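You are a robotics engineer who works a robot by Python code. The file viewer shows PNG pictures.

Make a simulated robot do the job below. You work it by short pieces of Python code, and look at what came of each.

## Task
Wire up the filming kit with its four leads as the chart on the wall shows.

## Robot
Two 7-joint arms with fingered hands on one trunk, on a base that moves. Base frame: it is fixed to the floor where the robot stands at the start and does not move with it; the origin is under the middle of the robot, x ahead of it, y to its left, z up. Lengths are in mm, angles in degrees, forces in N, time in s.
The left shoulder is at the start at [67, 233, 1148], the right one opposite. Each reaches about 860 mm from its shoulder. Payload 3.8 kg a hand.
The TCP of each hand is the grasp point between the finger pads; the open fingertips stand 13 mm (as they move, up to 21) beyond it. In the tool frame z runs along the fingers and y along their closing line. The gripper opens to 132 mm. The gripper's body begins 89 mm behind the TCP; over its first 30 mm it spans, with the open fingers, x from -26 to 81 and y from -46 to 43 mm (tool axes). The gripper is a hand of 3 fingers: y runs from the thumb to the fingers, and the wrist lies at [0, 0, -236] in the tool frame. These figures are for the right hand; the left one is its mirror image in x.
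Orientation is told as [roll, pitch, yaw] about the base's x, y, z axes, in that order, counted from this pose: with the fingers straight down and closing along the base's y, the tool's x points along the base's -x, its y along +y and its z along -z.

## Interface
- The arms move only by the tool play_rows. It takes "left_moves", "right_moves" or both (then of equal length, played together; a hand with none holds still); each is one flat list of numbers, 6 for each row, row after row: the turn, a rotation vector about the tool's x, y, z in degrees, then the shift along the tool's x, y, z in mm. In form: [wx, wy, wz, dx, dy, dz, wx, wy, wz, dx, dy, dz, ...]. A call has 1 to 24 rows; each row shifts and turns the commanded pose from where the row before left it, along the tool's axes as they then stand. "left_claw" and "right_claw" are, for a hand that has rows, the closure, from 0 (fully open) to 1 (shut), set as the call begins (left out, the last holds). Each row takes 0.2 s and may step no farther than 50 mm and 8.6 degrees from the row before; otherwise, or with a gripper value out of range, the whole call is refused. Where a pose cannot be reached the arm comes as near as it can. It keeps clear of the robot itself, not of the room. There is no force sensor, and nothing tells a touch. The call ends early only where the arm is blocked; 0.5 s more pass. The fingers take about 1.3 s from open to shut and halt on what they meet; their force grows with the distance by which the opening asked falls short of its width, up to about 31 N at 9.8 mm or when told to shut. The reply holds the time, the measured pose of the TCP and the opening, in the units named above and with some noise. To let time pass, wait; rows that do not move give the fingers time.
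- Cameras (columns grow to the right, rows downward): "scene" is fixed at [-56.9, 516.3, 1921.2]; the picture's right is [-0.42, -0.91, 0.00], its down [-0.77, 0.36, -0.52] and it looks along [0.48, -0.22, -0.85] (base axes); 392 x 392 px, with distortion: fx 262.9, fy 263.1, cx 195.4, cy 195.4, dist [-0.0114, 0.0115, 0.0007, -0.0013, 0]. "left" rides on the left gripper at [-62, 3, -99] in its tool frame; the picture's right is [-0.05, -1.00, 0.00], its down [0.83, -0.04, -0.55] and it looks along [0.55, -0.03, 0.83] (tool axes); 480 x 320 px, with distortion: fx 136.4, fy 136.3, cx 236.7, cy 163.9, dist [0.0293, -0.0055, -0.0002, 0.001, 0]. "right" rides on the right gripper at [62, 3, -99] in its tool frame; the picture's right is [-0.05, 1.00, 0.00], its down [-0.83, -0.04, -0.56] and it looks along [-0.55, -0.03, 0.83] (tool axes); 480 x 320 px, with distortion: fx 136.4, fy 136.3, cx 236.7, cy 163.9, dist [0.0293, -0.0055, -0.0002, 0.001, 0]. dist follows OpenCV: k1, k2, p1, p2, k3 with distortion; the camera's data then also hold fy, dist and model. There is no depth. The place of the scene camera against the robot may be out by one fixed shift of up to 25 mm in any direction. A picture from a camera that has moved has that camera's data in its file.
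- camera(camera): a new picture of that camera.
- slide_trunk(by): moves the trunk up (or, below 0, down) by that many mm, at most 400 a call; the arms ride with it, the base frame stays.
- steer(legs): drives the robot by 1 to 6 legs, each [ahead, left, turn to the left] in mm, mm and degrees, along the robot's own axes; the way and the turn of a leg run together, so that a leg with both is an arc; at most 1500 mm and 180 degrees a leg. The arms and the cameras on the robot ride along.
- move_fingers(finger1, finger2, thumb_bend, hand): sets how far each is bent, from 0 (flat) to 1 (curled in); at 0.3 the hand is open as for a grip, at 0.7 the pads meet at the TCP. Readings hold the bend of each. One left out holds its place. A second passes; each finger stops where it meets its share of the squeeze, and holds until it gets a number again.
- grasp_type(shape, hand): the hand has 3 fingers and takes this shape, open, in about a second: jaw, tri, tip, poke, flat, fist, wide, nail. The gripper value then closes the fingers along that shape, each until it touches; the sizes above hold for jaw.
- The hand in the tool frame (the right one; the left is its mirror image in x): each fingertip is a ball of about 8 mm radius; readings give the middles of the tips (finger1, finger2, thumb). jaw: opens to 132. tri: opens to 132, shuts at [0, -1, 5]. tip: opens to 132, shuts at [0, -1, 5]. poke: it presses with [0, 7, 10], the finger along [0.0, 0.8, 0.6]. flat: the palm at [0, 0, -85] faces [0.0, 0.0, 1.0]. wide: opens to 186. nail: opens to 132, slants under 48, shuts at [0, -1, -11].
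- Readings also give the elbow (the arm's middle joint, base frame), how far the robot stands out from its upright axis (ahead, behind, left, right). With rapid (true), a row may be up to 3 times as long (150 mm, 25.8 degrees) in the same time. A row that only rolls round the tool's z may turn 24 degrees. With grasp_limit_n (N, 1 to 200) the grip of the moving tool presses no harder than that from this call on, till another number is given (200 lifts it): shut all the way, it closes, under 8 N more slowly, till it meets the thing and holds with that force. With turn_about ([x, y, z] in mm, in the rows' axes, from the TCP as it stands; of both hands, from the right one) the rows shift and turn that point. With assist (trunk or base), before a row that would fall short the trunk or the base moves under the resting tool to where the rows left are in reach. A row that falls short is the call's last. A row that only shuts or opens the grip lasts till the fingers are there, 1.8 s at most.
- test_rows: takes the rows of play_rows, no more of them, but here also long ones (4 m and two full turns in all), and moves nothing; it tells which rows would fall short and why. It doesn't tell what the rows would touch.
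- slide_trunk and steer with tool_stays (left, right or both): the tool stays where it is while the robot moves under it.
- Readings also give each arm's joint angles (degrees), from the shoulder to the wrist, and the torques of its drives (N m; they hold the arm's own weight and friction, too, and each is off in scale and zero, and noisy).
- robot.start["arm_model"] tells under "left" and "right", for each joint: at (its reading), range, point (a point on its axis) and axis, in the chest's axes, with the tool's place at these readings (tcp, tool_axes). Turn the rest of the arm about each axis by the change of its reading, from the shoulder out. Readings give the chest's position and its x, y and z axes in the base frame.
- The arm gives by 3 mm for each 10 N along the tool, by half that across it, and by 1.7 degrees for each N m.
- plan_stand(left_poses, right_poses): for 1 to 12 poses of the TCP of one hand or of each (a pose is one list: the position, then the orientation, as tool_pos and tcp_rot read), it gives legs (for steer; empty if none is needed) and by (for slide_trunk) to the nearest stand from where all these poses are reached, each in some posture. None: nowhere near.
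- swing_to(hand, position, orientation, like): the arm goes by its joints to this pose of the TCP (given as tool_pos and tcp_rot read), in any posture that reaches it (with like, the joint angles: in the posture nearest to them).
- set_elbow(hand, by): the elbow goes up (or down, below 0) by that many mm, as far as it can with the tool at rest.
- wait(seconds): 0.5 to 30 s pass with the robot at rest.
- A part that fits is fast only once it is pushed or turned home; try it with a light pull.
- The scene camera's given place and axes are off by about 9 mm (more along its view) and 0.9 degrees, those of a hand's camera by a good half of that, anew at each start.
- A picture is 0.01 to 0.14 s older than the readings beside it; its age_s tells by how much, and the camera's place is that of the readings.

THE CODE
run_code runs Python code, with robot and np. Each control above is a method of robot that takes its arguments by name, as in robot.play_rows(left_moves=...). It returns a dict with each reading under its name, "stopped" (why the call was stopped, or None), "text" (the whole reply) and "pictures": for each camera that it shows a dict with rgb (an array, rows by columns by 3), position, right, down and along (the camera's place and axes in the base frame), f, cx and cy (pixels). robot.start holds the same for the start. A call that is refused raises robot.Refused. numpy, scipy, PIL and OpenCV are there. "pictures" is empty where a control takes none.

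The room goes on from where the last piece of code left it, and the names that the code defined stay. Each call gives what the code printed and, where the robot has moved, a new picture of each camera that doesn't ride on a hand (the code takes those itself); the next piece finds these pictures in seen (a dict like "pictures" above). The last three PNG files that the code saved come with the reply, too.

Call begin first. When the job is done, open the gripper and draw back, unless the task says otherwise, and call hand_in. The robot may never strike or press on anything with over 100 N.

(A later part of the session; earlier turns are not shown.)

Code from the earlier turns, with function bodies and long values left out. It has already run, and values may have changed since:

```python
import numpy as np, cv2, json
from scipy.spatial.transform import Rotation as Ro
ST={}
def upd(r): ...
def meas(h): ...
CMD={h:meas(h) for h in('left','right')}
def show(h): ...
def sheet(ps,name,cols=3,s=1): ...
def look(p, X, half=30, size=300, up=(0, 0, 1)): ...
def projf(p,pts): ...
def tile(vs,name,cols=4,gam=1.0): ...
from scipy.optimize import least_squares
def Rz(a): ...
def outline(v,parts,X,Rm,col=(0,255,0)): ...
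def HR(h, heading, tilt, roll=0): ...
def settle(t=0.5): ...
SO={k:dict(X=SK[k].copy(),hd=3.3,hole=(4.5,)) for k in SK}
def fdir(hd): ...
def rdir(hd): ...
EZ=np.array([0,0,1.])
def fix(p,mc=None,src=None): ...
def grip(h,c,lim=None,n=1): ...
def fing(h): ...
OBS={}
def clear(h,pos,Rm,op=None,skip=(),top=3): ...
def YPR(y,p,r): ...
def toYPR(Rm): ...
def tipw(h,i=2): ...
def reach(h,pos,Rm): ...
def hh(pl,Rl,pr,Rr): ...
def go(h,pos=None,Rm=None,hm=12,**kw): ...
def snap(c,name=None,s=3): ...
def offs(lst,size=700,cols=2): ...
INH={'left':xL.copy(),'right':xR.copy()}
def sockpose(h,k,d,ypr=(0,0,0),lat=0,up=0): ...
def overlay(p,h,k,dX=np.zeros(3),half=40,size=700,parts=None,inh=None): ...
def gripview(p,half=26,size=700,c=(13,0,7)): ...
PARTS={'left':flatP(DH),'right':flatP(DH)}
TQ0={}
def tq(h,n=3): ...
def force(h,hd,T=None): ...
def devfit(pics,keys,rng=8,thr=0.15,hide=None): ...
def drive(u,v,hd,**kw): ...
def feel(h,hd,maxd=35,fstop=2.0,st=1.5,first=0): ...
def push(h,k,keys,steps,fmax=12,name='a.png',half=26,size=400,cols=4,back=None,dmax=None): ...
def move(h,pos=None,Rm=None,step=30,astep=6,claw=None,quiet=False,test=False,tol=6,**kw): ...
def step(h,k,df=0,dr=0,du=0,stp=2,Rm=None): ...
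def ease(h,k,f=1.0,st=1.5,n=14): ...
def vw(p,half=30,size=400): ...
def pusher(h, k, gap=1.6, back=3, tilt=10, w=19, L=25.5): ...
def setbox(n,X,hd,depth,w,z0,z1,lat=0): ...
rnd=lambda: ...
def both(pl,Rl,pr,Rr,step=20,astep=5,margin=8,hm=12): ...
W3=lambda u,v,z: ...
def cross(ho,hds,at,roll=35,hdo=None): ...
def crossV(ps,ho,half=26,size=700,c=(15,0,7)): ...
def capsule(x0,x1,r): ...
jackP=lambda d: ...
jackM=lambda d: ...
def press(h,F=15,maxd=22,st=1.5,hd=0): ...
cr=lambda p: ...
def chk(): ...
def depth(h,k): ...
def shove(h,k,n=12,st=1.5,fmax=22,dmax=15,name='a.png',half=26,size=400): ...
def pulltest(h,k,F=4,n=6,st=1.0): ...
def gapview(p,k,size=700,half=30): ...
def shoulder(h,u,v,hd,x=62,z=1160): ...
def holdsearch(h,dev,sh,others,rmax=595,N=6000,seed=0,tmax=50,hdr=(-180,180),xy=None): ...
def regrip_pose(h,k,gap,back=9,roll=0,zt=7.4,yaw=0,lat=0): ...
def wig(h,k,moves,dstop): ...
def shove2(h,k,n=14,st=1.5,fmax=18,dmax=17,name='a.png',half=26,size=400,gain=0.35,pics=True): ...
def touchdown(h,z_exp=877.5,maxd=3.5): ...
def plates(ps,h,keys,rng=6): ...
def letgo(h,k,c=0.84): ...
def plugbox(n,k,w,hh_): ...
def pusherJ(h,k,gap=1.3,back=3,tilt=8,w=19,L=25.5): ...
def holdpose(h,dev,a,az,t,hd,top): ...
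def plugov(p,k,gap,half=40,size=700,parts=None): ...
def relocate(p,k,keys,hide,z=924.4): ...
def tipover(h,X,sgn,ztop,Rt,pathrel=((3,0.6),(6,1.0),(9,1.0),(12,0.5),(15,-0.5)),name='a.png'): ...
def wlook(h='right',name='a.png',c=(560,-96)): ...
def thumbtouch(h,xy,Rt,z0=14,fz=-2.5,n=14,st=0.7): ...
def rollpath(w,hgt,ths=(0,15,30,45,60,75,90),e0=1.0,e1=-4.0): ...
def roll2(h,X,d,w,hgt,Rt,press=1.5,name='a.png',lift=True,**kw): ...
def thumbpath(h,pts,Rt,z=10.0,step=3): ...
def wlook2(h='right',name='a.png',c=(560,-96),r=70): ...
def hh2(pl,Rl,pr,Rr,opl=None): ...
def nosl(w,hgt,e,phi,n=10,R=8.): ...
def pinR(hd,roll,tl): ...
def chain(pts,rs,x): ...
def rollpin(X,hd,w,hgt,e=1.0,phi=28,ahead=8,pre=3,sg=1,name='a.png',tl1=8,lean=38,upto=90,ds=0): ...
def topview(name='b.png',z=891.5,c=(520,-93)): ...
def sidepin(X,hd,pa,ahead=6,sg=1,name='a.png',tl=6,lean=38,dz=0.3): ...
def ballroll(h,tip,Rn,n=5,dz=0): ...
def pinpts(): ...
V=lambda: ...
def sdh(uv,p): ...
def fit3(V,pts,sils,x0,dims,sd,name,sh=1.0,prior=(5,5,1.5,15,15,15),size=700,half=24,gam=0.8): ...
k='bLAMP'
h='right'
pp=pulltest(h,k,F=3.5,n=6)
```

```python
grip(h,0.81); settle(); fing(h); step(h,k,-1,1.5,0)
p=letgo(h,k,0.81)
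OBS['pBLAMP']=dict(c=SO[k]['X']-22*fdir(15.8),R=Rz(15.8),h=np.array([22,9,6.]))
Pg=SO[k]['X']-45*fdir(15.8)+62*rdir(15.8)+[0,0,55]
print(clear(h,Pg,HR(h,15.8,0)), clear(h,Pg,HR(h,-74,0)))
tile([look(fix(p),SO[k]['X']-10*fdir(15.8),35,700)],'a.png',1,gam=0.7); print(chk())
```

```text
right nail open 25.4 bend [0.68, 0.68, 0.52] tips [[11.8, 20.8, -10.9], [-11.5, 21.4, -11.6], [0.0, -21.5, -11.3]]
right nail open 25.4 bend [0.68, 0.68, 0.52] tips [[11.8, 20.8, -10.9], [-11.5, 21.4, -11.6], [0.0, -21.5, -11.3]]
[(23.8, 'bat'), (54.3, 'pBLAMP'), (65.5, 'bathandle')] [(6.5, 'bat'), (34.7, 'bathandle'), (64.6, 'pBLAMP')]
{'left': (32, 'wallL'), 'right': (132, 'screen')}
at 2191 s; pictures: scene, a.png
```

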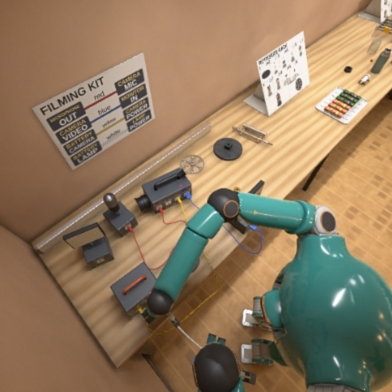

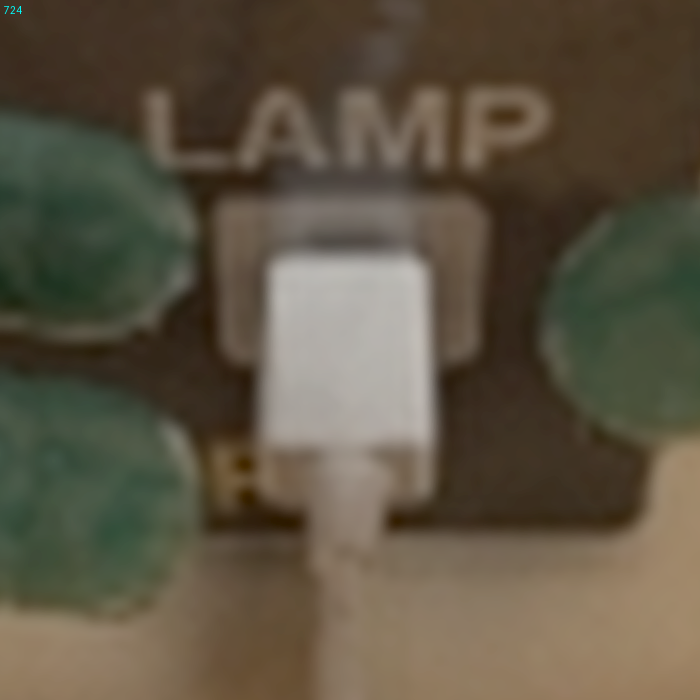

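```python
Pg=SO[k]['X']-22*fdir(15.8)-58*rdir(15.8)+[0,0,68]; Rg=HR(h,105.8,0)
print(clear(h,Pg,Rg),hh(*meas('left'),Pg,Rg),reach(h,Pg+[0,0,40],Rg)[0])
go(h,CMD[h][0]+[0,0,80],quiet=True,margin=3); go(h,Pg+[0,0,45],Rg,quiet=True); go(h,Pg,Rg,quiet=True,margin=4); settle(); p=snap(h); print(chk())
tile([gapview(p,k),look(fix(p),SO['bCAM']['X']-10*fdir(15.8),30,700,up=-rdir(15.8))],'a.png',2,gam=0.7)
```

```text
[(5.3, 'bathandle'), (8.4, 'bat'), (66.1, 'pBCAM')] 174.5929257904291 True
{'left': (26, 'wallL'), 'right': (115, 'screen')}
at 2198 s; pictures: scene, a.png
```

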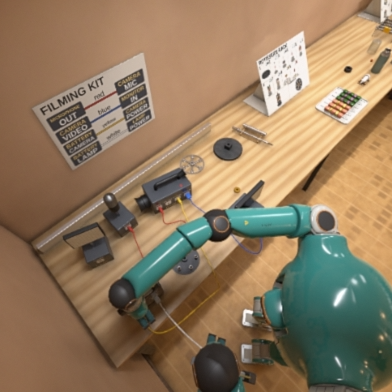

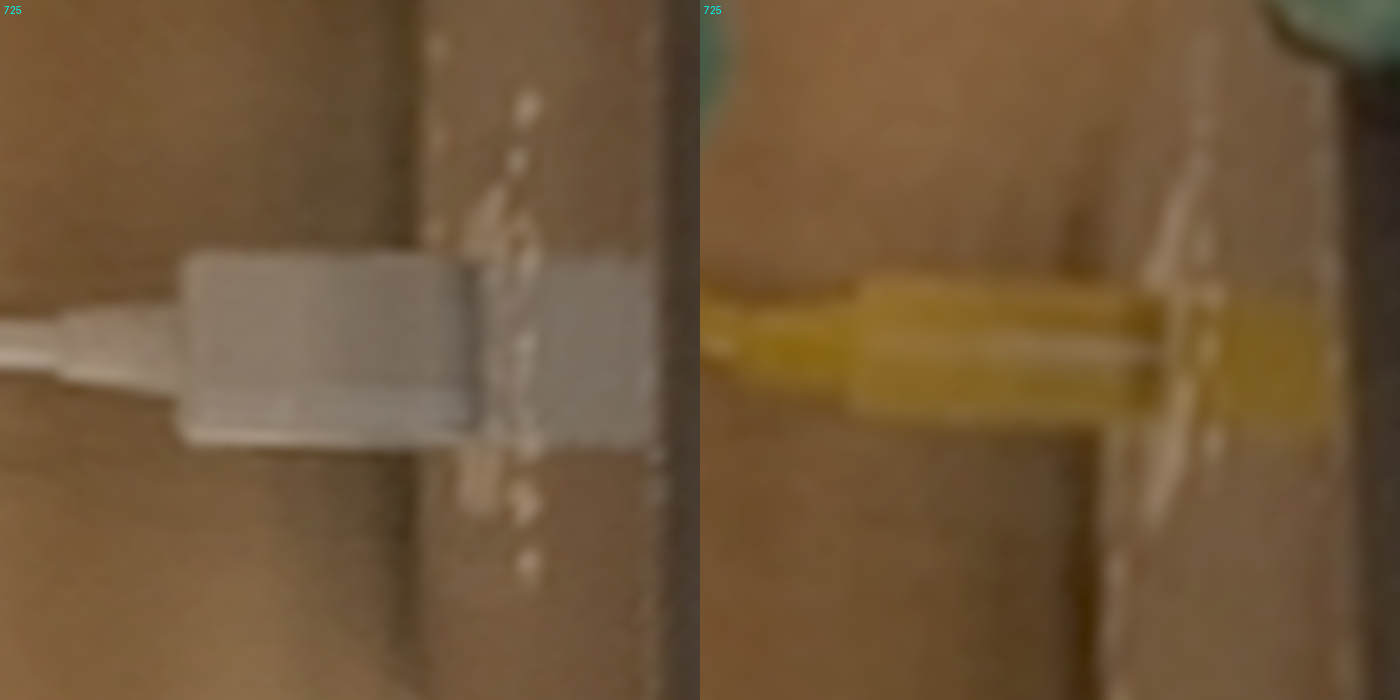

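```python
go(h,CMD[h][0]+[0,0,70],quiet=True,margin=3)
upd(robot.grasp_type(shape='jaw',hand='right')); settle(1)
go(h,W3(440,400,1090),HR(h,50,20),quiet=True); go(h,W3(500,440,1040),HR(h,50,35),quiet=True); settle(); pa=snap(h); print(chk())
for n in ('lamp','lamppanel','bat','bathandle','mic','michead','micstem','pOUT','wallL'): print(n,OBS[n]['c'],OBS[n]['h'],toYPR(OBS[n]['R']))
def boxes(v,names):
    for n in names:
        b=OBS[n]; C=np.array([[a,b_,c] for a in(-1,1) for b_ in(-1,1) for c in(-1,1)])*b['h']; v=outline(v,[C],b['c'],b['R'])
    return v
tile([boxes(look(fix(pa),[430,715,970],160,900),['lamp','lamppanel','mic'])],'a.png',1,gam=0.7); sheet([pa],'b.png',1,2.5)
```

```text
{'left': (30, 'wallL'), 'right': (131, 'screen')}
lamp [445.  717.  917.5] [53.  45.  38.5] [0. 0. 0.]
lamppanel [ 442.   717.  1026.5] [12.  61.  71.5] [3. 0. 0.]
bat [225.5 615.5 933. ] [53.5 67.5 54. ] [16.3  0.   0. ]
bathandle [ 226.   615.  1004.5] [10.  50.  17.5] [16.3  0.   0. ]
mic [535.46 599.06 917.5 ] [52.  42.  38.5] [20.3  0.   0. ]
michead [ 534.52  598.71 1058.  ] [21. 21. 58.] [20.3  0.   0. ]
micstem [534.52 598.71 978.  ] [ 7.  7. 22.] [20.3  0.   0. ]
pOUT [468.87 574.42 924.19] [19.   5.5  5.5] [20.3  0.   0. ]
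wallL [ 211.62  880.48 1500.  ] [1500.   50. 1500.] [20.  0.  0.]
at 2204 s; pictures: scene, a.png, b.png
```

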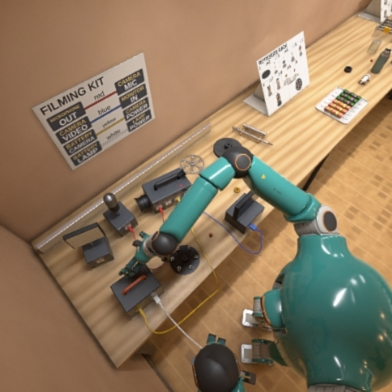

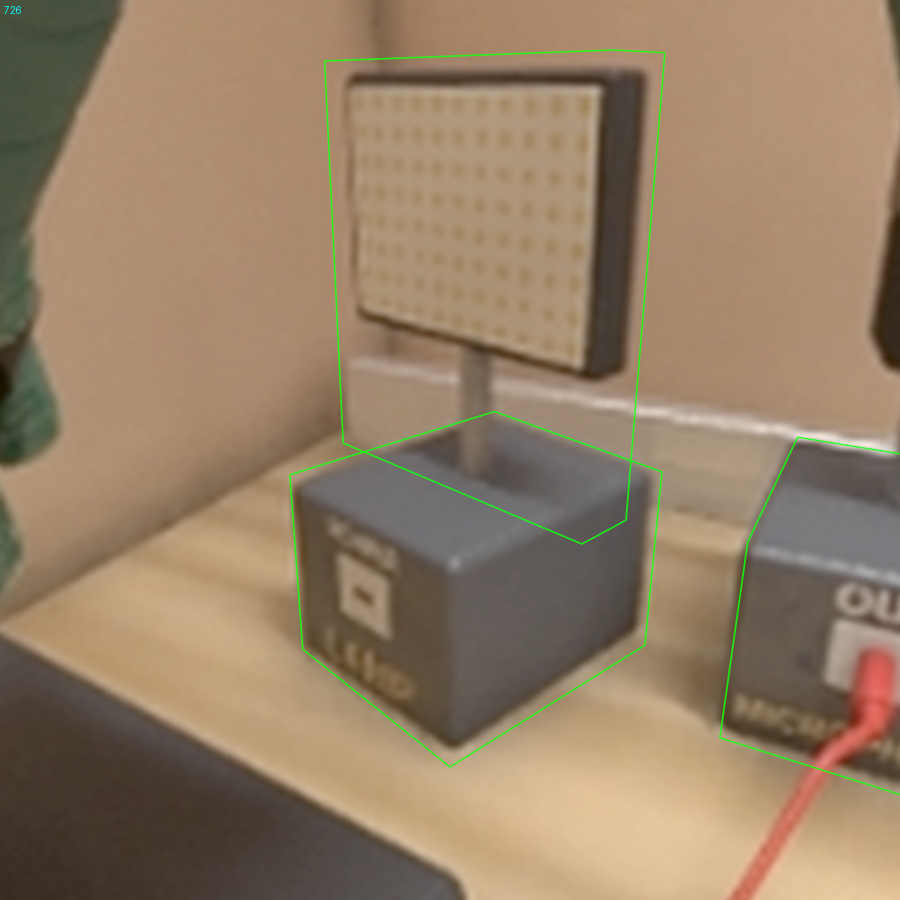

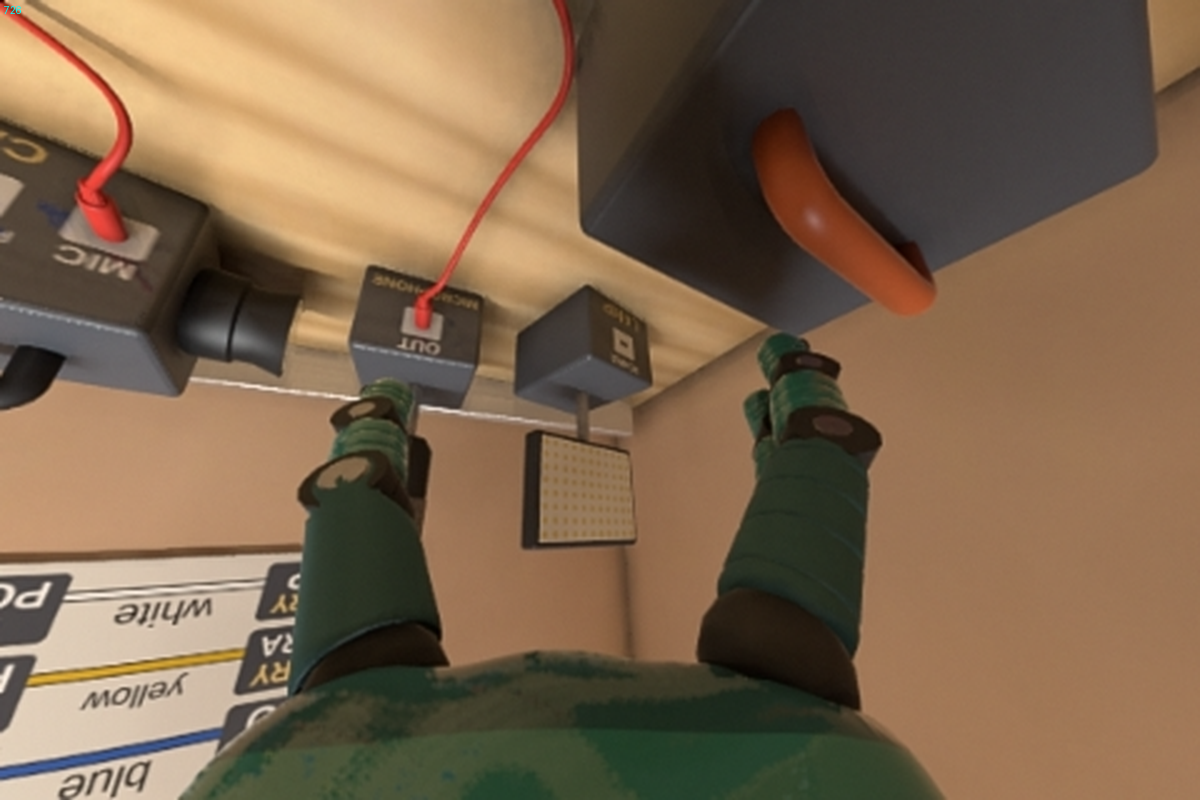

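```python
go(h,W3(520,450,1120),HR(h,70,10),quiet=True); settle(); pb=snap(h); print(chk())
go(h,W3(500,530,1075),HR(h,40,35),quiet=True); settle(); pc=snap(h); print(chk())
LV=[look(fix(p),[435,717,985],135,760) for p in (pa,pb,pc)]
tile(LV,'a.png',2,gam=0.7)
```

```text
{'left': (30, 'wallL'), 'right': (119, 'screen')}
{'left': (31, 'wallL'), 'right': (134, 'screen')}
at 2209 s; pictures: scene, a.png
```

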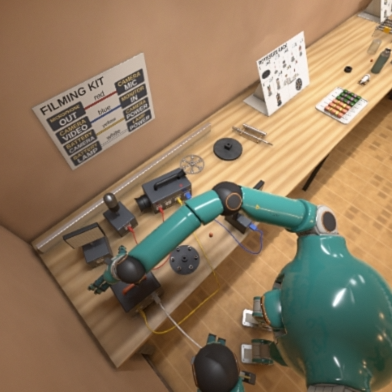

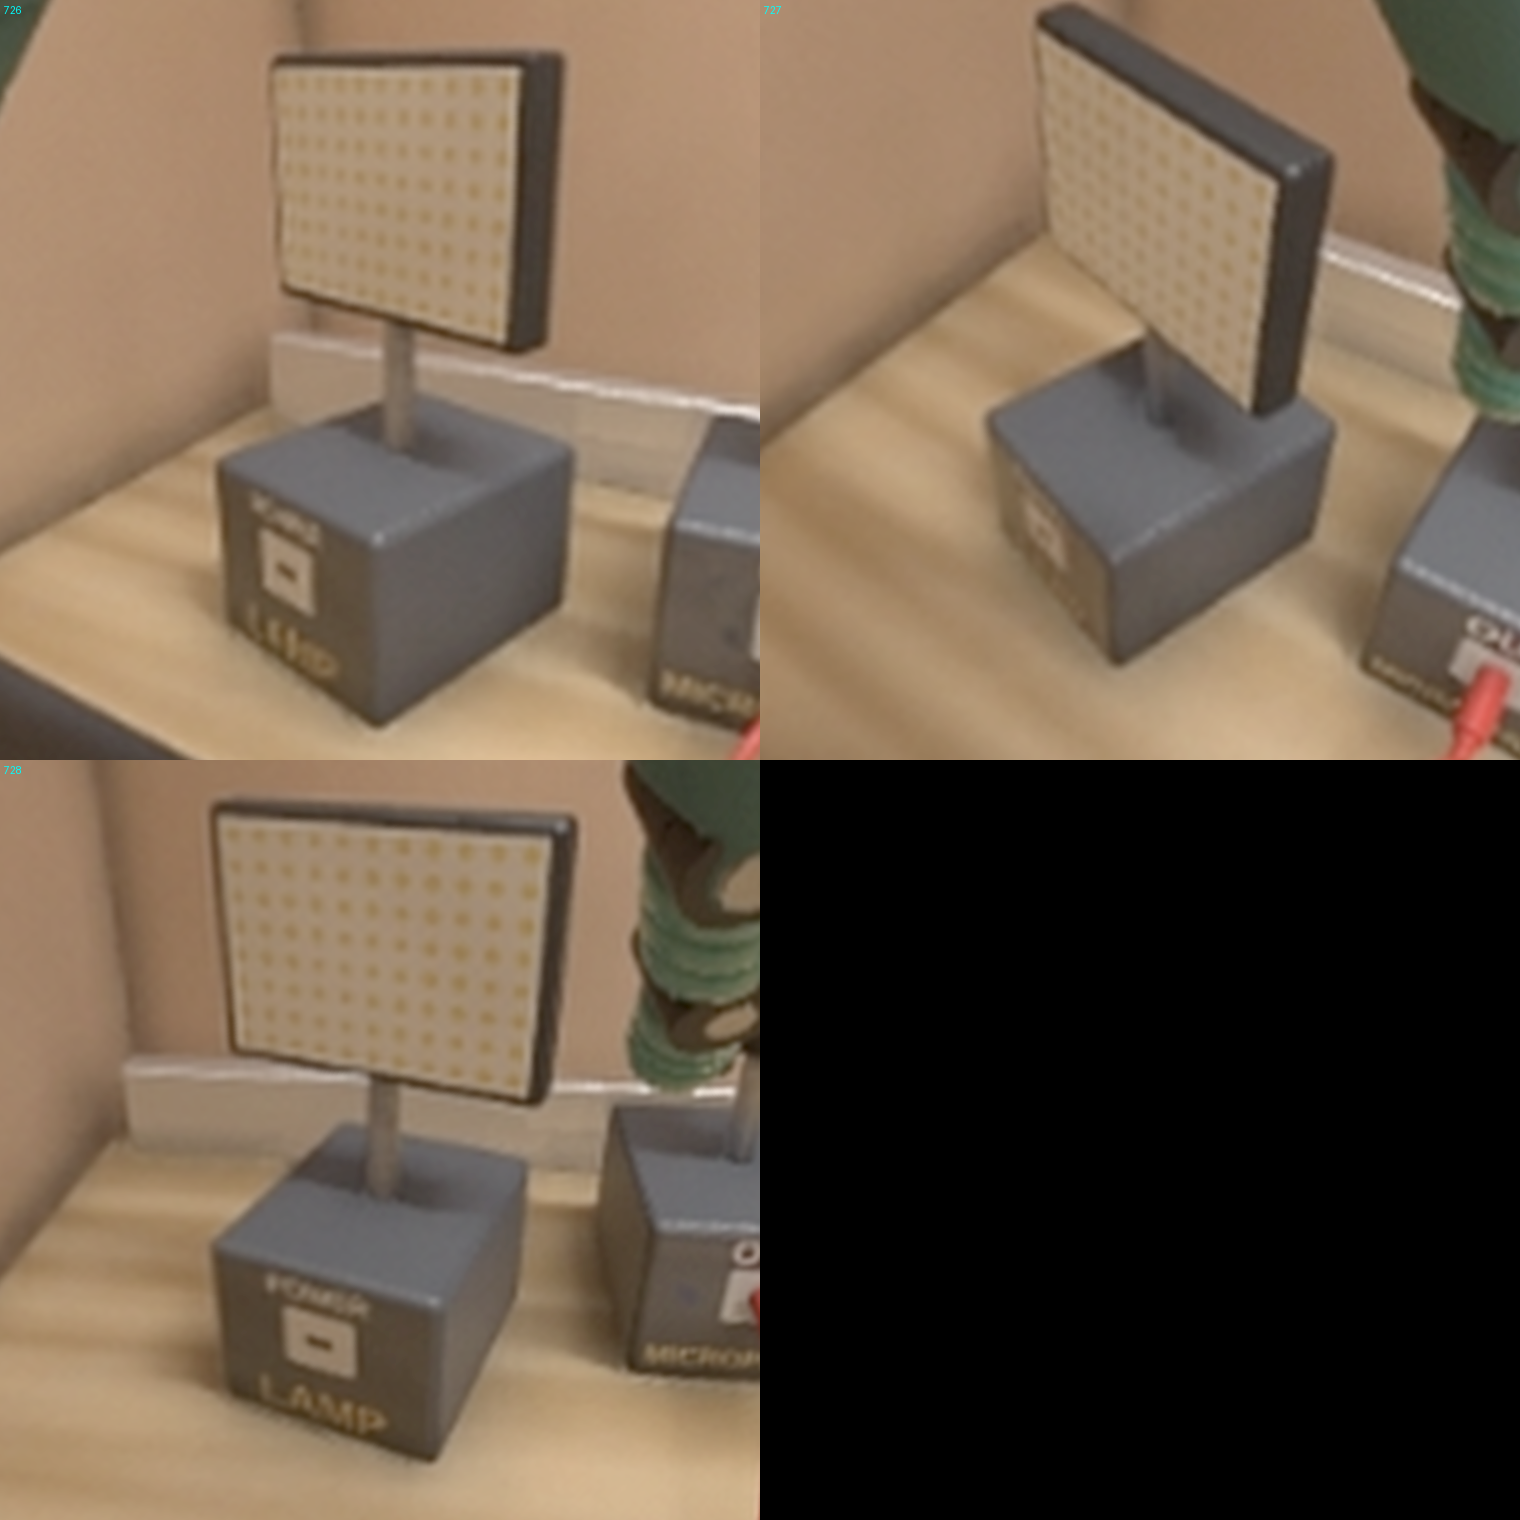

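```python
LP=offs([(0,'S',288,573),(0,'TFL',218,466),(0,'TFR',377,545),(0,'TBR',575,445),(0,'BFR',378,730),(0,'BBR',563,603),(0,'BFL',228,622),(0,'lTL',277,67),(0,'lTR',522,66),(0,'lBR',506,344),(0,'lBL',286,288),(0,'pTR',565,53),(0,'pBR',548,346),
(1,'S',1044,529),(1,'TFL',986,415),(1,'TFR',1113,562),(1,'TBR',1338,425),(1,'BFR',1118,667),(1,'BBR',1312,540),(1,'lTL',1037,27),(1,'lTR',1279,183),(1,'lBR',1250,412),(1,'pTR',1337,157),(1,'pTL',1073,0),
(2,'S',319,1342),(2,'TFL',211,1245),(2,'TFR',440,1302),(2,'TBR',529,1159),(2,'TBL',343,1122),(2,'BFR',436,1463),(2,'BFL',232,1397),(2,'lTL',219,814),(2,'lTR',552,837),(2,'lBR',528,1098),(2,'lBL',238,1049)],size=760)
def lampM(x):
    X,Y,Z,hd,D,W,H,px,pt,pw,z0,z1,zb=x[:13]; M={'S':(0,0,Z)}
    for a,za in(('T',H),('B',zb)):
        for b,xb in(('F',0),('B',D)):
            for c,yc in(('L',W/2),('R',-W/2)): M[a+b+c]=(xb,yc,za)
    for a,za,zl in(('T',z1,z1-3),('B',z0,z0+3)):
        for c,s in(('L',1),('R',-1)): M['l'+a+c]=(px-pt/2,s*(pw/2-3),zl); M['p'+a+c]=(px+pt/2,s*pw/2,za)
    return {k_:np.array([X,Y,0])+Rz(hd)@np.array(v) for k_,v in M.items()}
def f(x):
    M=lampM(x); s=x[13:].reshape(3,2); return np.r_[np.concatenate([(projf(LV[i],M[n])[0]+s[i]-[u,v])/2.0 for i,n,u,v in LP]),x[13:]/3.0,(x[12]-879)/0.7]
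S=least_squares(f,np.r_[394,719,924,0,100,80,955,50,16,110,1005,1093,879,np.zeros(6)],loss='soft_l1'); print(S.x,np.sqrt(np.mean(S.fun**2))*2, np.sqrt(np.diag(np.linalg.inv(S.jac.T@S.jac)))[:13])
```

```text
[ 395.94  720.16  921.03    2.23  107.04   86.46  950.49   52.71   16.52  117.85 1004.39 1092.64  879.11    1.06   -0.39   -2.25   -1.     -0.27   -1.83] 1.8993857288988876 [0.9  0.88 0.97 0.22 0.78 0.64 0.79 0.55 0.63 0.7  0.64 0.48 0.67]
at 2209 s; pictures: none, as the robot has not moved
```

```python
x=S.x; X0=np.array([x[0],x[1],0]); hdL=x[3]
SO['lamp']=dict(X=np.array([x[0],x[1],921.3]),hd=hdL,hole=(10,4))
OBS['lamp']=dict(c=X0+53.5*fdir(hdL)+[0,0,914.8],R=Rz(hdL),h=np.array([53.5,43.2,35.8]))
OBS['lamppanel']=dict(c=X0+52.7*fdir(hdL)+[0,0,1048.5],R=Rz(hdL),h=np.array([8.5,59,44.2]))
OBS['lampstem']=dict(c=X0+52.7*fdir(hdL)+[0,0,978],R=Rz(hdL),h=np.array([6,6,28.]))
PLs=[sockpose('left','lamp',d) for d in(30,-7)]
print(PLs[1][0],clear('left',*PLs[1],top=4),clear('left',*PLs[0],top=4))
for st_ in((60,230,35),(50,200,35),(40,200,42),(60,180,30)):
    print(st_,np.linalg.norm(shoulder('left',*st_)-(PLs[1][0]-236*PLs[1][1][:,2])),(Rz(-20)@shoulder('left',*st_))[:2],(Rz(-20)@shoulder('right',*st_))[:2])
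shR=shoulder('right',55,215,36)
print('base'); resB=holdsearch('right','lamp',shR,PLs,N=2500,tmax=55,xy=((-44,44),(-35,-10)))
print('panel'); resP=holdsearch('right','lamppanel',shR,PLs,N=1500,tmax=50,xy=((0,0.1),(-35,-10)))
```

```text
[376.9  721.73 910.91] [(0.3, 'lamp'), (26.0, 'bat'), (33.1, 'bench'), (47.6, 'lamppanel')] [(3.1, 'bat'), (32.6, 'bathandle'), (33.1, 'bench'), (37.3, 'lamp')]
(60, 230, 35) 519.4715336074605 [ 59.32 472.07] [180.45  20.02]
(50, 200, 35) 534.7241237901962 [ 49.32 442.07] [170.45  -9.98]
(40, 200, 42) 573.7800951056735 [  9.83 440.19] [185.14   6.26]
(60, 180, 30) 509.3165762163719 [ 80.42 421.21] [161.69 -39.68]
base
-11.6 (-1.6, 'lampstem') 4.0 [ 29. -30.] 221 53 60 536
-14.2 (-7.4, 'lamppanel') -2.9 [-31. -28.] 263 31 144 565
-16.3 (-6.3, 'lampstem') 9.1 [ 33. -22.] 223 53 56 539
-16.4 (-9.4, 'michead') -6.6 [ 14. -24.] 267 38 118 576
-16.7 (4.1, 'lampstem') -11.0 [-29. -32.] 228 24 14 581
-17.0 (-10.3, 'lamppanel') 7.7 [ 13. -16.] 231 38 -159 574
panel
15.5 (75.3, 'michead') 23.1 [  0. -24.] 281 35 -47 594
4.6 (46.5, 'michead') 13.2 [  0. -22.] 293 50 -54 585
1.5 (46.7, 'michead') 7.9 [  0. -27.] 247 33 -150 589
-3.5 (19.6, 'michead') 4.0 [  0. -21.] 279 43 130 588
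-8.8 (49.6, 'michead') -1.5 [  0. -32.] 213 38 13 577
-13.5 (66.0, 'michead') -7.6 [  0. -24.] 240 31 1 595
at 2209 s; pictures: none, as the robot has not moved
```

```python
go('right',W3(470,380,1200),HR('right',40,10),quiet=True); go('right',W3(400,230,1280),HR('right',30,0),quiet=True); print(chk())
go('left',W3(190,470,1190),HR('left',40,0),step=10,quiet=True); print(chk())
drive(-58,128,36); print(chk()); print(Rz(-20)@meas('left')[0],Rz(-20)@meas('right')[0])
go('left',W3(330,370,1170),HR('left',25,0),step=10,quiet=True); print(chk()); print(Rz(-20)@np.array(ST['left_elbow']),Rz(-20)@np.array(ST['right_elbow']))
l=snap('left'); r=snap('right'); sheet([l,r],'a.png',2,1.5); fing('left')
```

```text
{'left': (29, 'wallL'), 'right': (159, 'screen')}
{'left': (55, 'wallL'), 'right': (160, 'screen')}
drive None [-101.7  103.9   36.1] uv [-60.03 132.42] arms (79, 'wallL') (221, 'screen')
{'left': (79, 'wallL'), 'right': (221, 'screen')}
[ 298.9   352.53 1190.8 ] [ 404.28   50.58 1280.2 ]
{'left': (77, 'wallL'), 'right': (221, 'screen')}
[ 108.63  565.98 1357.9 ] [ 260.06 -183.09 1399.5 ]
left nail open 7.7 bend [0.73, 0.72, 0.88] tips [[-11.9, 11.9, -11.8], [12.0, 13.9, -10.4], [-0.4, -10.9, -12.2]]
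at 2218 s; pictures: scene, a.png
```

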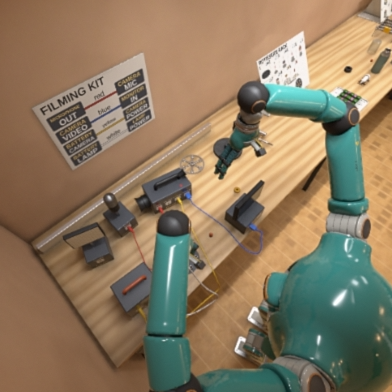

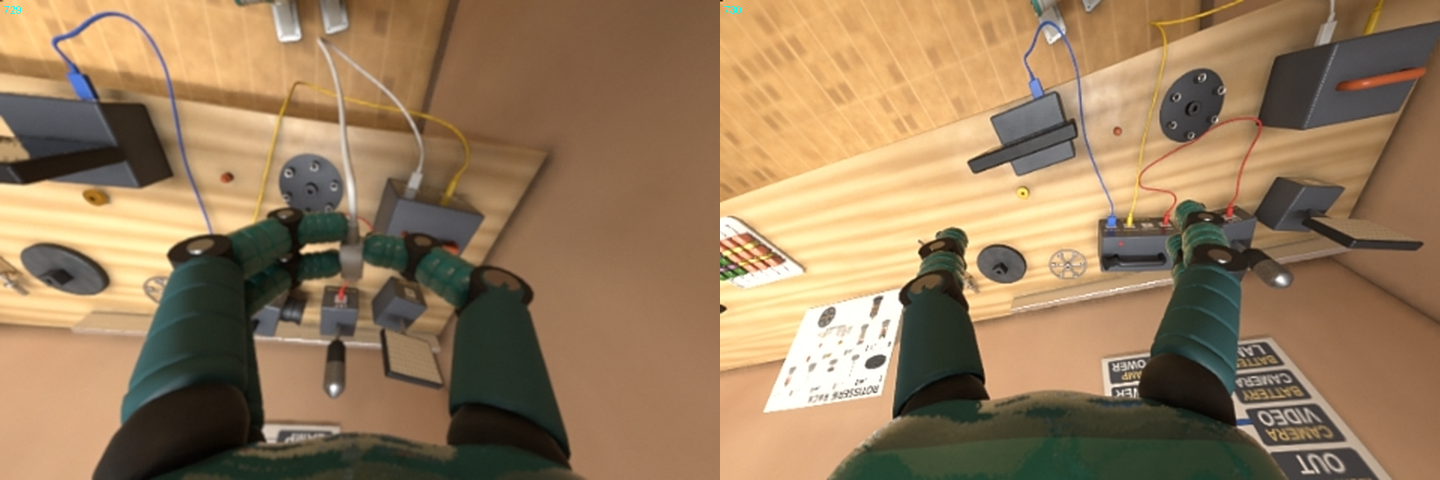

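```python
go('left',W3(400,360,1120),HR('left',25,0),step=10,quiet=True)
upd(robot.set_elbow(hand='left',by=120)); print(chk(),Rz(-20)@np.array(ST['left_elbow'])); show('left')
drive(40,132,36); print(chk(),Rz(-20)@np.array(ST['left_elbow']),Rz(-20)@meas('left')[0])
settle(1); l=snap('left'); r=snap('right'); sheet([l,r],'a.png',2,1.5); fing('left')
```

```text
{'left': (219, 'wallL'), 'right': (222, 'screen')} [ 116.69  423.53 1429.3 ]
left pos [ 254.3  476.3 1119.3] rpy [  -0.1    0.  -155.3] err [ 1.55  1.2  -0.7 ] [ 0.09  0.04 -0.3 ] open 7.7 j [162.7, 36.6, -145.5, 81.5, 160.9, -70.7, -70.8] elb [-35.2, 437.9, 1429.3]
drive None [ -5.8 136.6  36. ] uv [ 41.27 130.35] arms (219, 'wallL') (146, 'screen')
{'left': (219, 'wallL'), 'right': (146, 'screen')} [ 219.74  423.91 1429.7 ] [ 499.37  359.49 1119.7 ]
left nail open 7.7 bend [0.73, 0.72, 0.88] tips [[-11.9, 11.9, -11.8], [12.0, 13.9, -10.4], [-0.4, -10.9, -12.2]]
at 2225 s; pictures: scene, a.png
```

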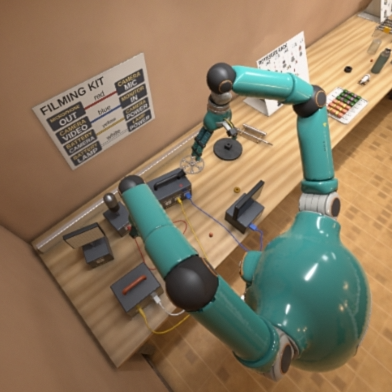

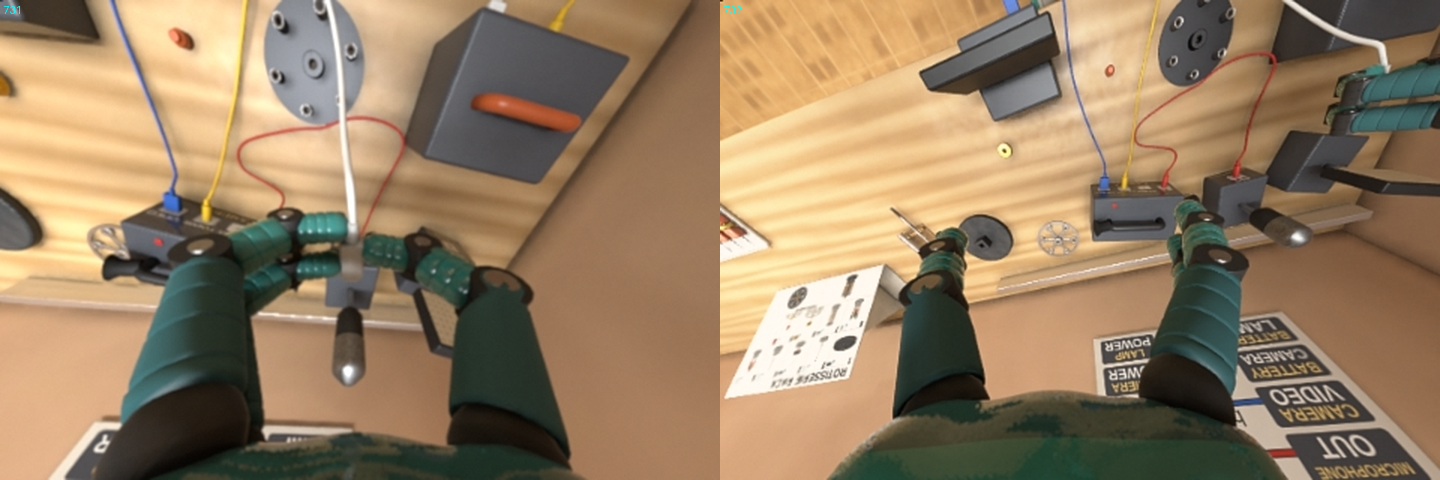

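```python
go('left',W3(510,335,1080),HR('left',25,0),step=8,quiet=True)
drive(50,210,36); print(chk(),Rz(-20)@np.array(ST['left_elbow']),Rz(-20)@meas('left')[0])
go('left',W3(565,430,1010),HR('left',15,3),step=8,quiet=True); print(chk())
go('right',W3(400,200,1230),HR('right',70,20),quiet=True); settle(1); print(chk())
l=snap('left'); r=snap('right'); sheet([l,r],'a.png',2,1.5); fing('left')
tile([look(fix(r),W3(400,430,930),260,900)],'b.png',1)
```

```text
drive None [-27.1 217.7  35.8] uv [ 48.99 213.84] arms (120, 'wallL') (134, 'screen')
{'left': (120, 'wallL'), 'right': (134, 'screen')} [ 248.47  522.74 1401.1 ] [ 518.75  418.3  1078.9 ]
{'left': (87, 'wallL'), 'right': (136, 'screen')}
{'left': (85, 'wallL'), 'right': (131, 'screen')}
left nail open 7.7 bend [0.73, 0.72, 0.88] tips [[-11.9, 11.9, -11.8], [12.0, 13.9, -10.4], [-0.4, -10.9, -12.2]]
at 2235 s; pictures: scene, a.png, b.png
```

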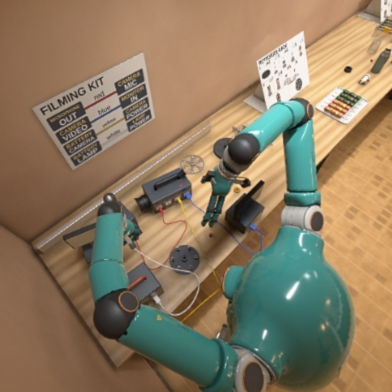

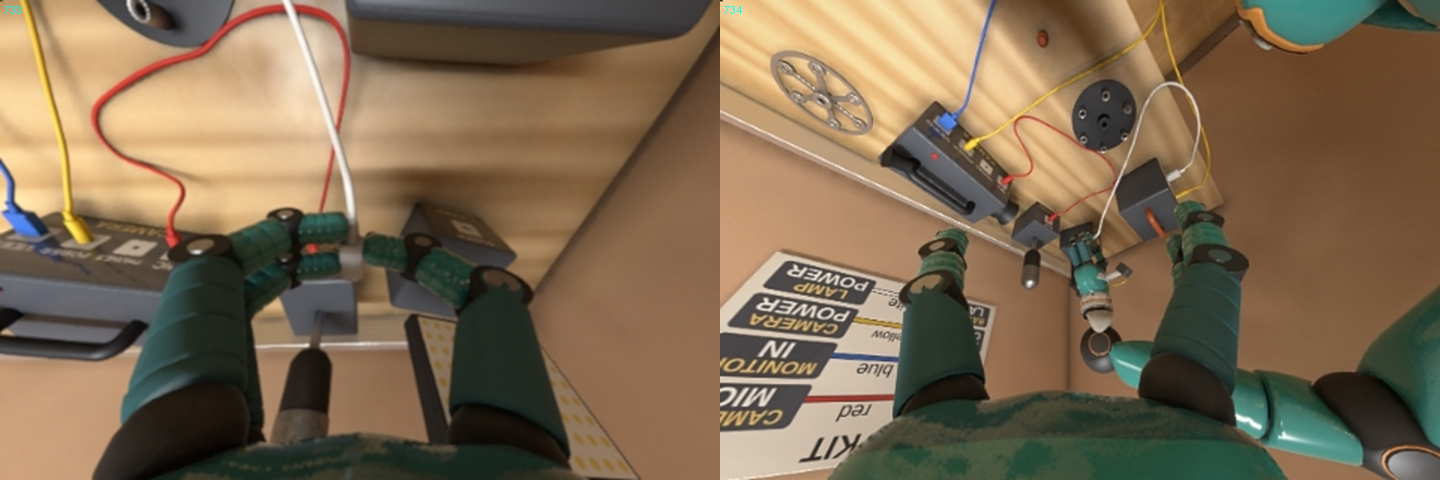

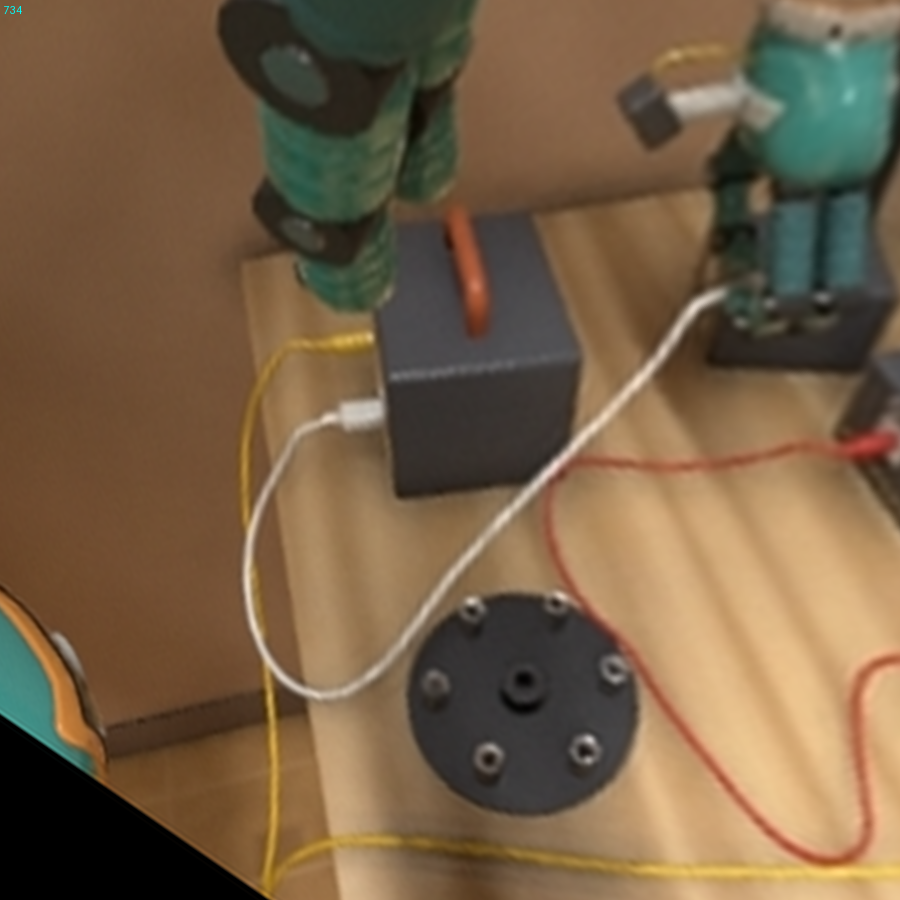

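```python
h='left'; k='lamp'; P,Rm=sockpose(h,k,22); ps=[]
go(h,P+[0,-40,70],Rm,step=8,quiet=True,margin=5); settle(); ps.append(snap(h))
go(h,P+[0,0,45],Rm,step=8,quiet=True,margin=5); settle(); ps.append(snap(h))
go(h,P+[0,0,15],Rm,step=6,quiet=True,margin=5); settle(); ps.append(snap(h))
go(h,P,Rm,step=6,quiet=True,margin=4); settle(); ps.append(snap(h))
go(h,P+[2,0,-8],Rm,step=6,quiet=True,margin=2); settle(); ps.append(snap(h))
go(h,P,Rm,step=6,quiet=True,margin=2); print(chk()); fing(h)
plates(ps,h,['lamp'])
tile([overlay(p,h,k,parts=PARTS[h],half=36,size=480) for p in ps]+[look(fix(snap('right')),W3(450,460,930),260,480)],'a.png',3)
```

```text
Traceback (most recent call last):
  File "code271", line 6, in <module>
    go(h,P+[2,0,-8],Rm,step=6,quiet=True,margin=2); settle(); ps.append(snap(h))
    ~~^^^^^^^^^^^^^^^^^^^^^^^^^^^^^^^^^^^^^^^^^^^^
  File "code69", line 17, in go
    return _go(h,pos,Rm,**kw)
  File "code36", line 29, in go
    if c[0][0]<margin: raise RuntimeError('too near: %s'%c)
                       ^^^^^^^^^^^^^^^^^^^^^^^^^^^^^^^^^^^^
RuntimeError: too near: [(0.1, 'bat'), (25.1, 'bench'), (27.3, 'lamp')]
at 2243 s; pictures: scene
```

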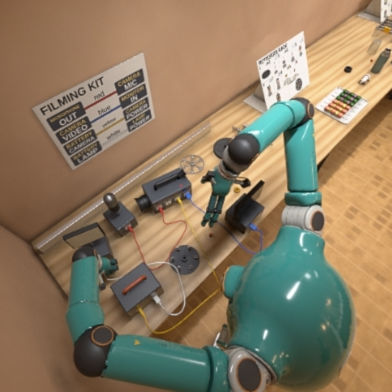

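```python
print(chk(),Rz(-20)@np.array(ST['left_elbow'])); fing(h); show(h)
plates(ps,h,['lamp'])
tile([overlay(p,h,k,parts=PARTS[h],half=36,size=480) for p in ps]+[look(fix(snap('right')),W3(450,460,930),260,480),outline(gripview(ps[-1],half=24,size=480),PARTS[h],INH[h][:3],YPR(*INH[h][3:]))],'a.png',3)
```

```text
ARM NEAR {'left': (3, 'wallL'), 'right': (134, 'screen')}
{'left': (3, 'wallL'), 'right': (134, 'screen')} [ 284.66  639.72 1272.6 ]
left nail open 7.7 bend [0.73, 0.72, 0.88] tips [[-11.9, 11.9, -11.8], [12.0, 13.9, -10.4], [-0.4, -10.9, -12.2]]
left pos [346.2 719.8 911. ] rpy [  -1.7    6.9 -179.8] err [-1.72 -0.8   0.09] [ 0.06 -0.07 -0.09] open 7.7 j [124.3, 51.3, -122.4, 79.2, 121.3, -54.7, -87.3] elb [48.7, 698.5, 1272.6]
735 [('lamp', (0.325, 0.56, array([ 0.7, -3.8])))]
736 [('lamp', None)]
737 [('lamp', (0.02, 0.33, array([0.8, 0.1])))]
738 [('lamp', (0.052, 0.0, array([0.3, 0.8])))]
at 2243 s; pictures: a.png
```

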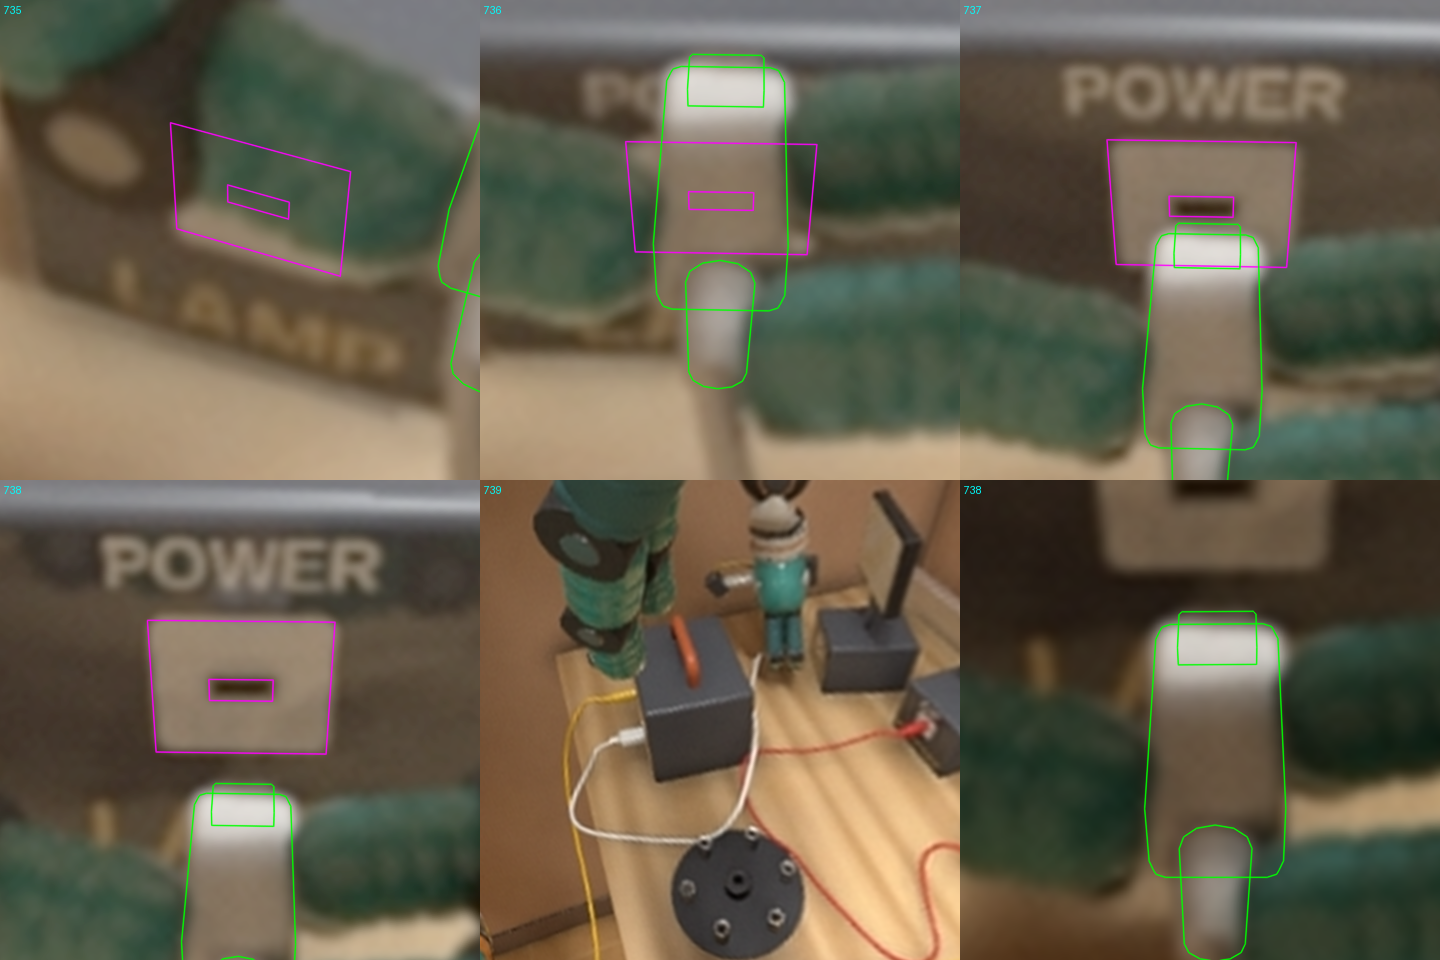

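```python
upd(robot.set_elbow(hand='left',by=70)); print(chk(),Rz(-20)@np.array(ST['left_elbow'])); show('left')
shR=shoulder('right',49,214,36)
resP=holdsearch('right','lamppanel',shR,PLs,N=2500,tmax=45,xy=((0,0.1),(-30,-15)),hdr=(-60,60),rmax=605,seed=1)
```

```text
{'left': (57, 'wallL'), 'right': (134, 'screen')} [ 293.23  586.37 1312.3 ]
left pos [346.4 719.9 911. ] rpy [  -1.7    6.9 -179.8] err [-1.52 -0.7   0.09] [ 0.06 -0.07 -0.09] open 7.7 j [134.2, 42.7, -143.5, 78.8, 144.2, -44.8, -99.4] elb [75.0, 651.3, 1312.3]
15.7 (69.0, 'michead') 25.7 [  0. -17.] 272 37 -45 603
15.6 (74.1, 'michead') 29.5 [  0. -28.] 266 33 -45 597
15.4 (72.1, 'michead') 27.4 [  0. -24.] 266 36 -48 590
15.3 (72.5, 'michead') 25.3 [  0. -28.] 257 35 -54 584
15.0 (59.5, 'michead') 27.5 [  0. -21.] 279 40 -45 601
15.0 (68.6, 'michead') 23.0 [  0. -24.] 284 39 -48 593
at 2245 s; pictures: scene
```

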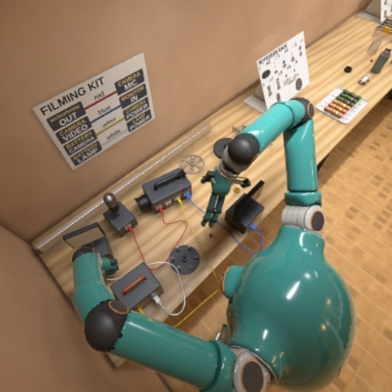

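```python
Ph,Rh=holdpose('right','lamppanel',(0,-22),264,36,-45,1092.6)
grip('right',0.97); fing('right')
print(reach('right',Ph+[0,-30,70],Rh))
go('right',W3(520,330,1230),Ro.from_rotvec(np.radians(25)*np.cross(EZ,fdir(264))).as_matrix()@HR('right',-20,0),quiet=True); print(chk())
go('right',Ph+[0,-25,55],Rh,step=15); print(chk(),hh(*meas('left'),*meas('right')))
go('right',Ph+[0,0,14],Rh,step=6,margin=3); settle(); r=snap('right'); print(chk(),hh(*meas('left'),*meas('right')))
Ct=OBS['lamppanel']['c']+[0,-22,44]; v=boxes(look(fix(r),Ct,60,700),['lamppanel']); cv2.circle(v['rgb'],tuple(projf(v,tipw('right')-[0,0,22])[0].round().astype(int).tolist()),5,(255,0,0),1)
tile([v],'a.png',1,gam=0.7); print(tipw('right'),Ct)
```

```text
tips on top [[  6.  -4.  65.]
 [ 22. -18.  56.]
 [ -0. -22.  52.]] [(-0.7, 'lamppanel'), (74.3, 'michead'), (87.2, 'lampstem')]
right jaw open 6.0 bend [0.7, 0.7, 0.68] tips [[11.9, 7.2, 5.0], [-11.9, 8.3, 4.6], [-0.2, -10.9, 3.1]]
(True, 'every row is in reach\nright fingertips at the last pose, as now bent (base frame): [[453.0, 686.0, 1184.0], [471.0, 671.0, 1176.0], [449.0, 667.0, 1172.0]]')
{'left': (57, 'wallL'), 'right': (127, 'screen')}
right pos [ 455.6  676.1 1164.3] rpy [ 29.3  21.7 -39.2] err [-0.53 -2.38  0.9 ] [-0.11  0.08  0.09] open 4.6 j [135.3, 29.8, -98.3, 49.4, 126.5, -59.3, 35.8] elb [373.0, 248.8, 1312.5]
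{'left': (57, 'wallL'), 'right': (100, 'screen')} 75.03932004853004
right pos [ 457.9  701.6 1123.4] rpy [ 29.4  21.7 -39.2] err [ 1.77 -1.88  1.  ] [-0.04  0.02  0.05] open 4.6 j [131.0, 24.4, -97.5, 43.4, 124.7, -57.3, 34.3] elb [367.8, 277.1, 1285.7]
{'left': (57, 'wallL'), 'right': (88, 'screen')} 55.227655994581994
[ 450.53  697.98 1115.05] [ 448.6   700.21 1092.5 ]
at 2260 s; pictures: scene, a.png
```

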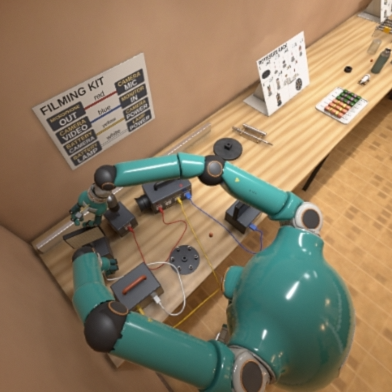

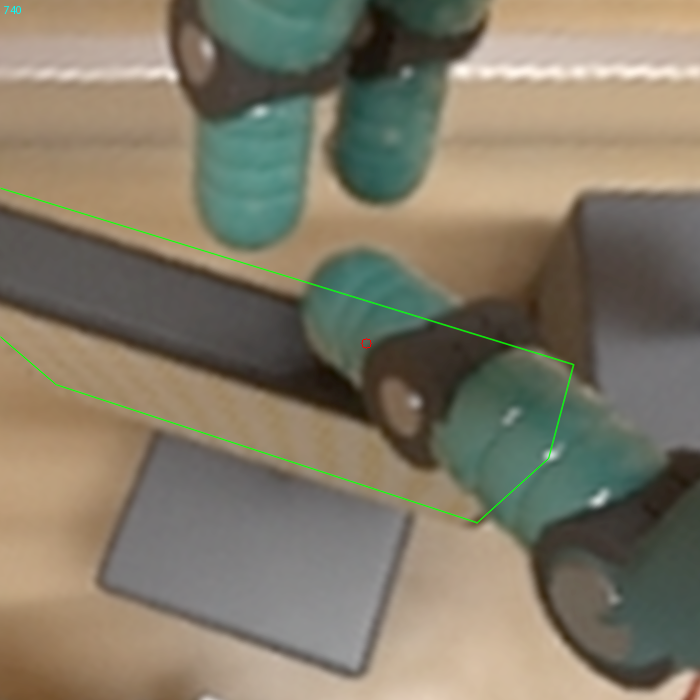

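```python
OBS['lamppanel']['c']=OBS['lamppanel']['c']+[-2.5,0,0]
move('right',CMD['right'][0]+[-4.3,1,-9],step=4,quiet=True); settle(); r1=snap('right'); l1=snap('left')
press('right',F=12,maxd=20,st=1.5); settle(); r2=snap('right'); l2=snap('left')
plates([l1,l2],'left',['lamp']); print(chk(),force('right',0))
tile([boxes(look(fix(r),Ct,60,600),['lamppanel']) for r in (r1,r2)],'a.png',2,gam=0.7)
```

```text
[(1111.9, 1113.2, -1.6), (1110.4, 1112.8, -3.9), (1108.9, 1112.7, -4.1), (1107.4, 1113.2, -6.5), (1105.9, 1113.2, -8.7), (1104.4, 1113.0, -10.6), (1102.9, 1112.5, -13.8)]
right jaw open 4.2 bend [0.69, 0.69, 0.72] tips [[11.7, 9.0, 5.1], [-11.4, 9.9, 5.4], [0.4, -8.4, 3.3]]
742 [('lamp', (0.055, 0.0, array([0.3, 0.8])))]
744 [('lamp', (0.051, 0.0, array([0.6, 0.9])))]
{'left': (57, 'wallL'), 'right': (87, 'screen')} [  1.1    1.17 -13.85]
at 2267 s; pictures: scene, a.png
```

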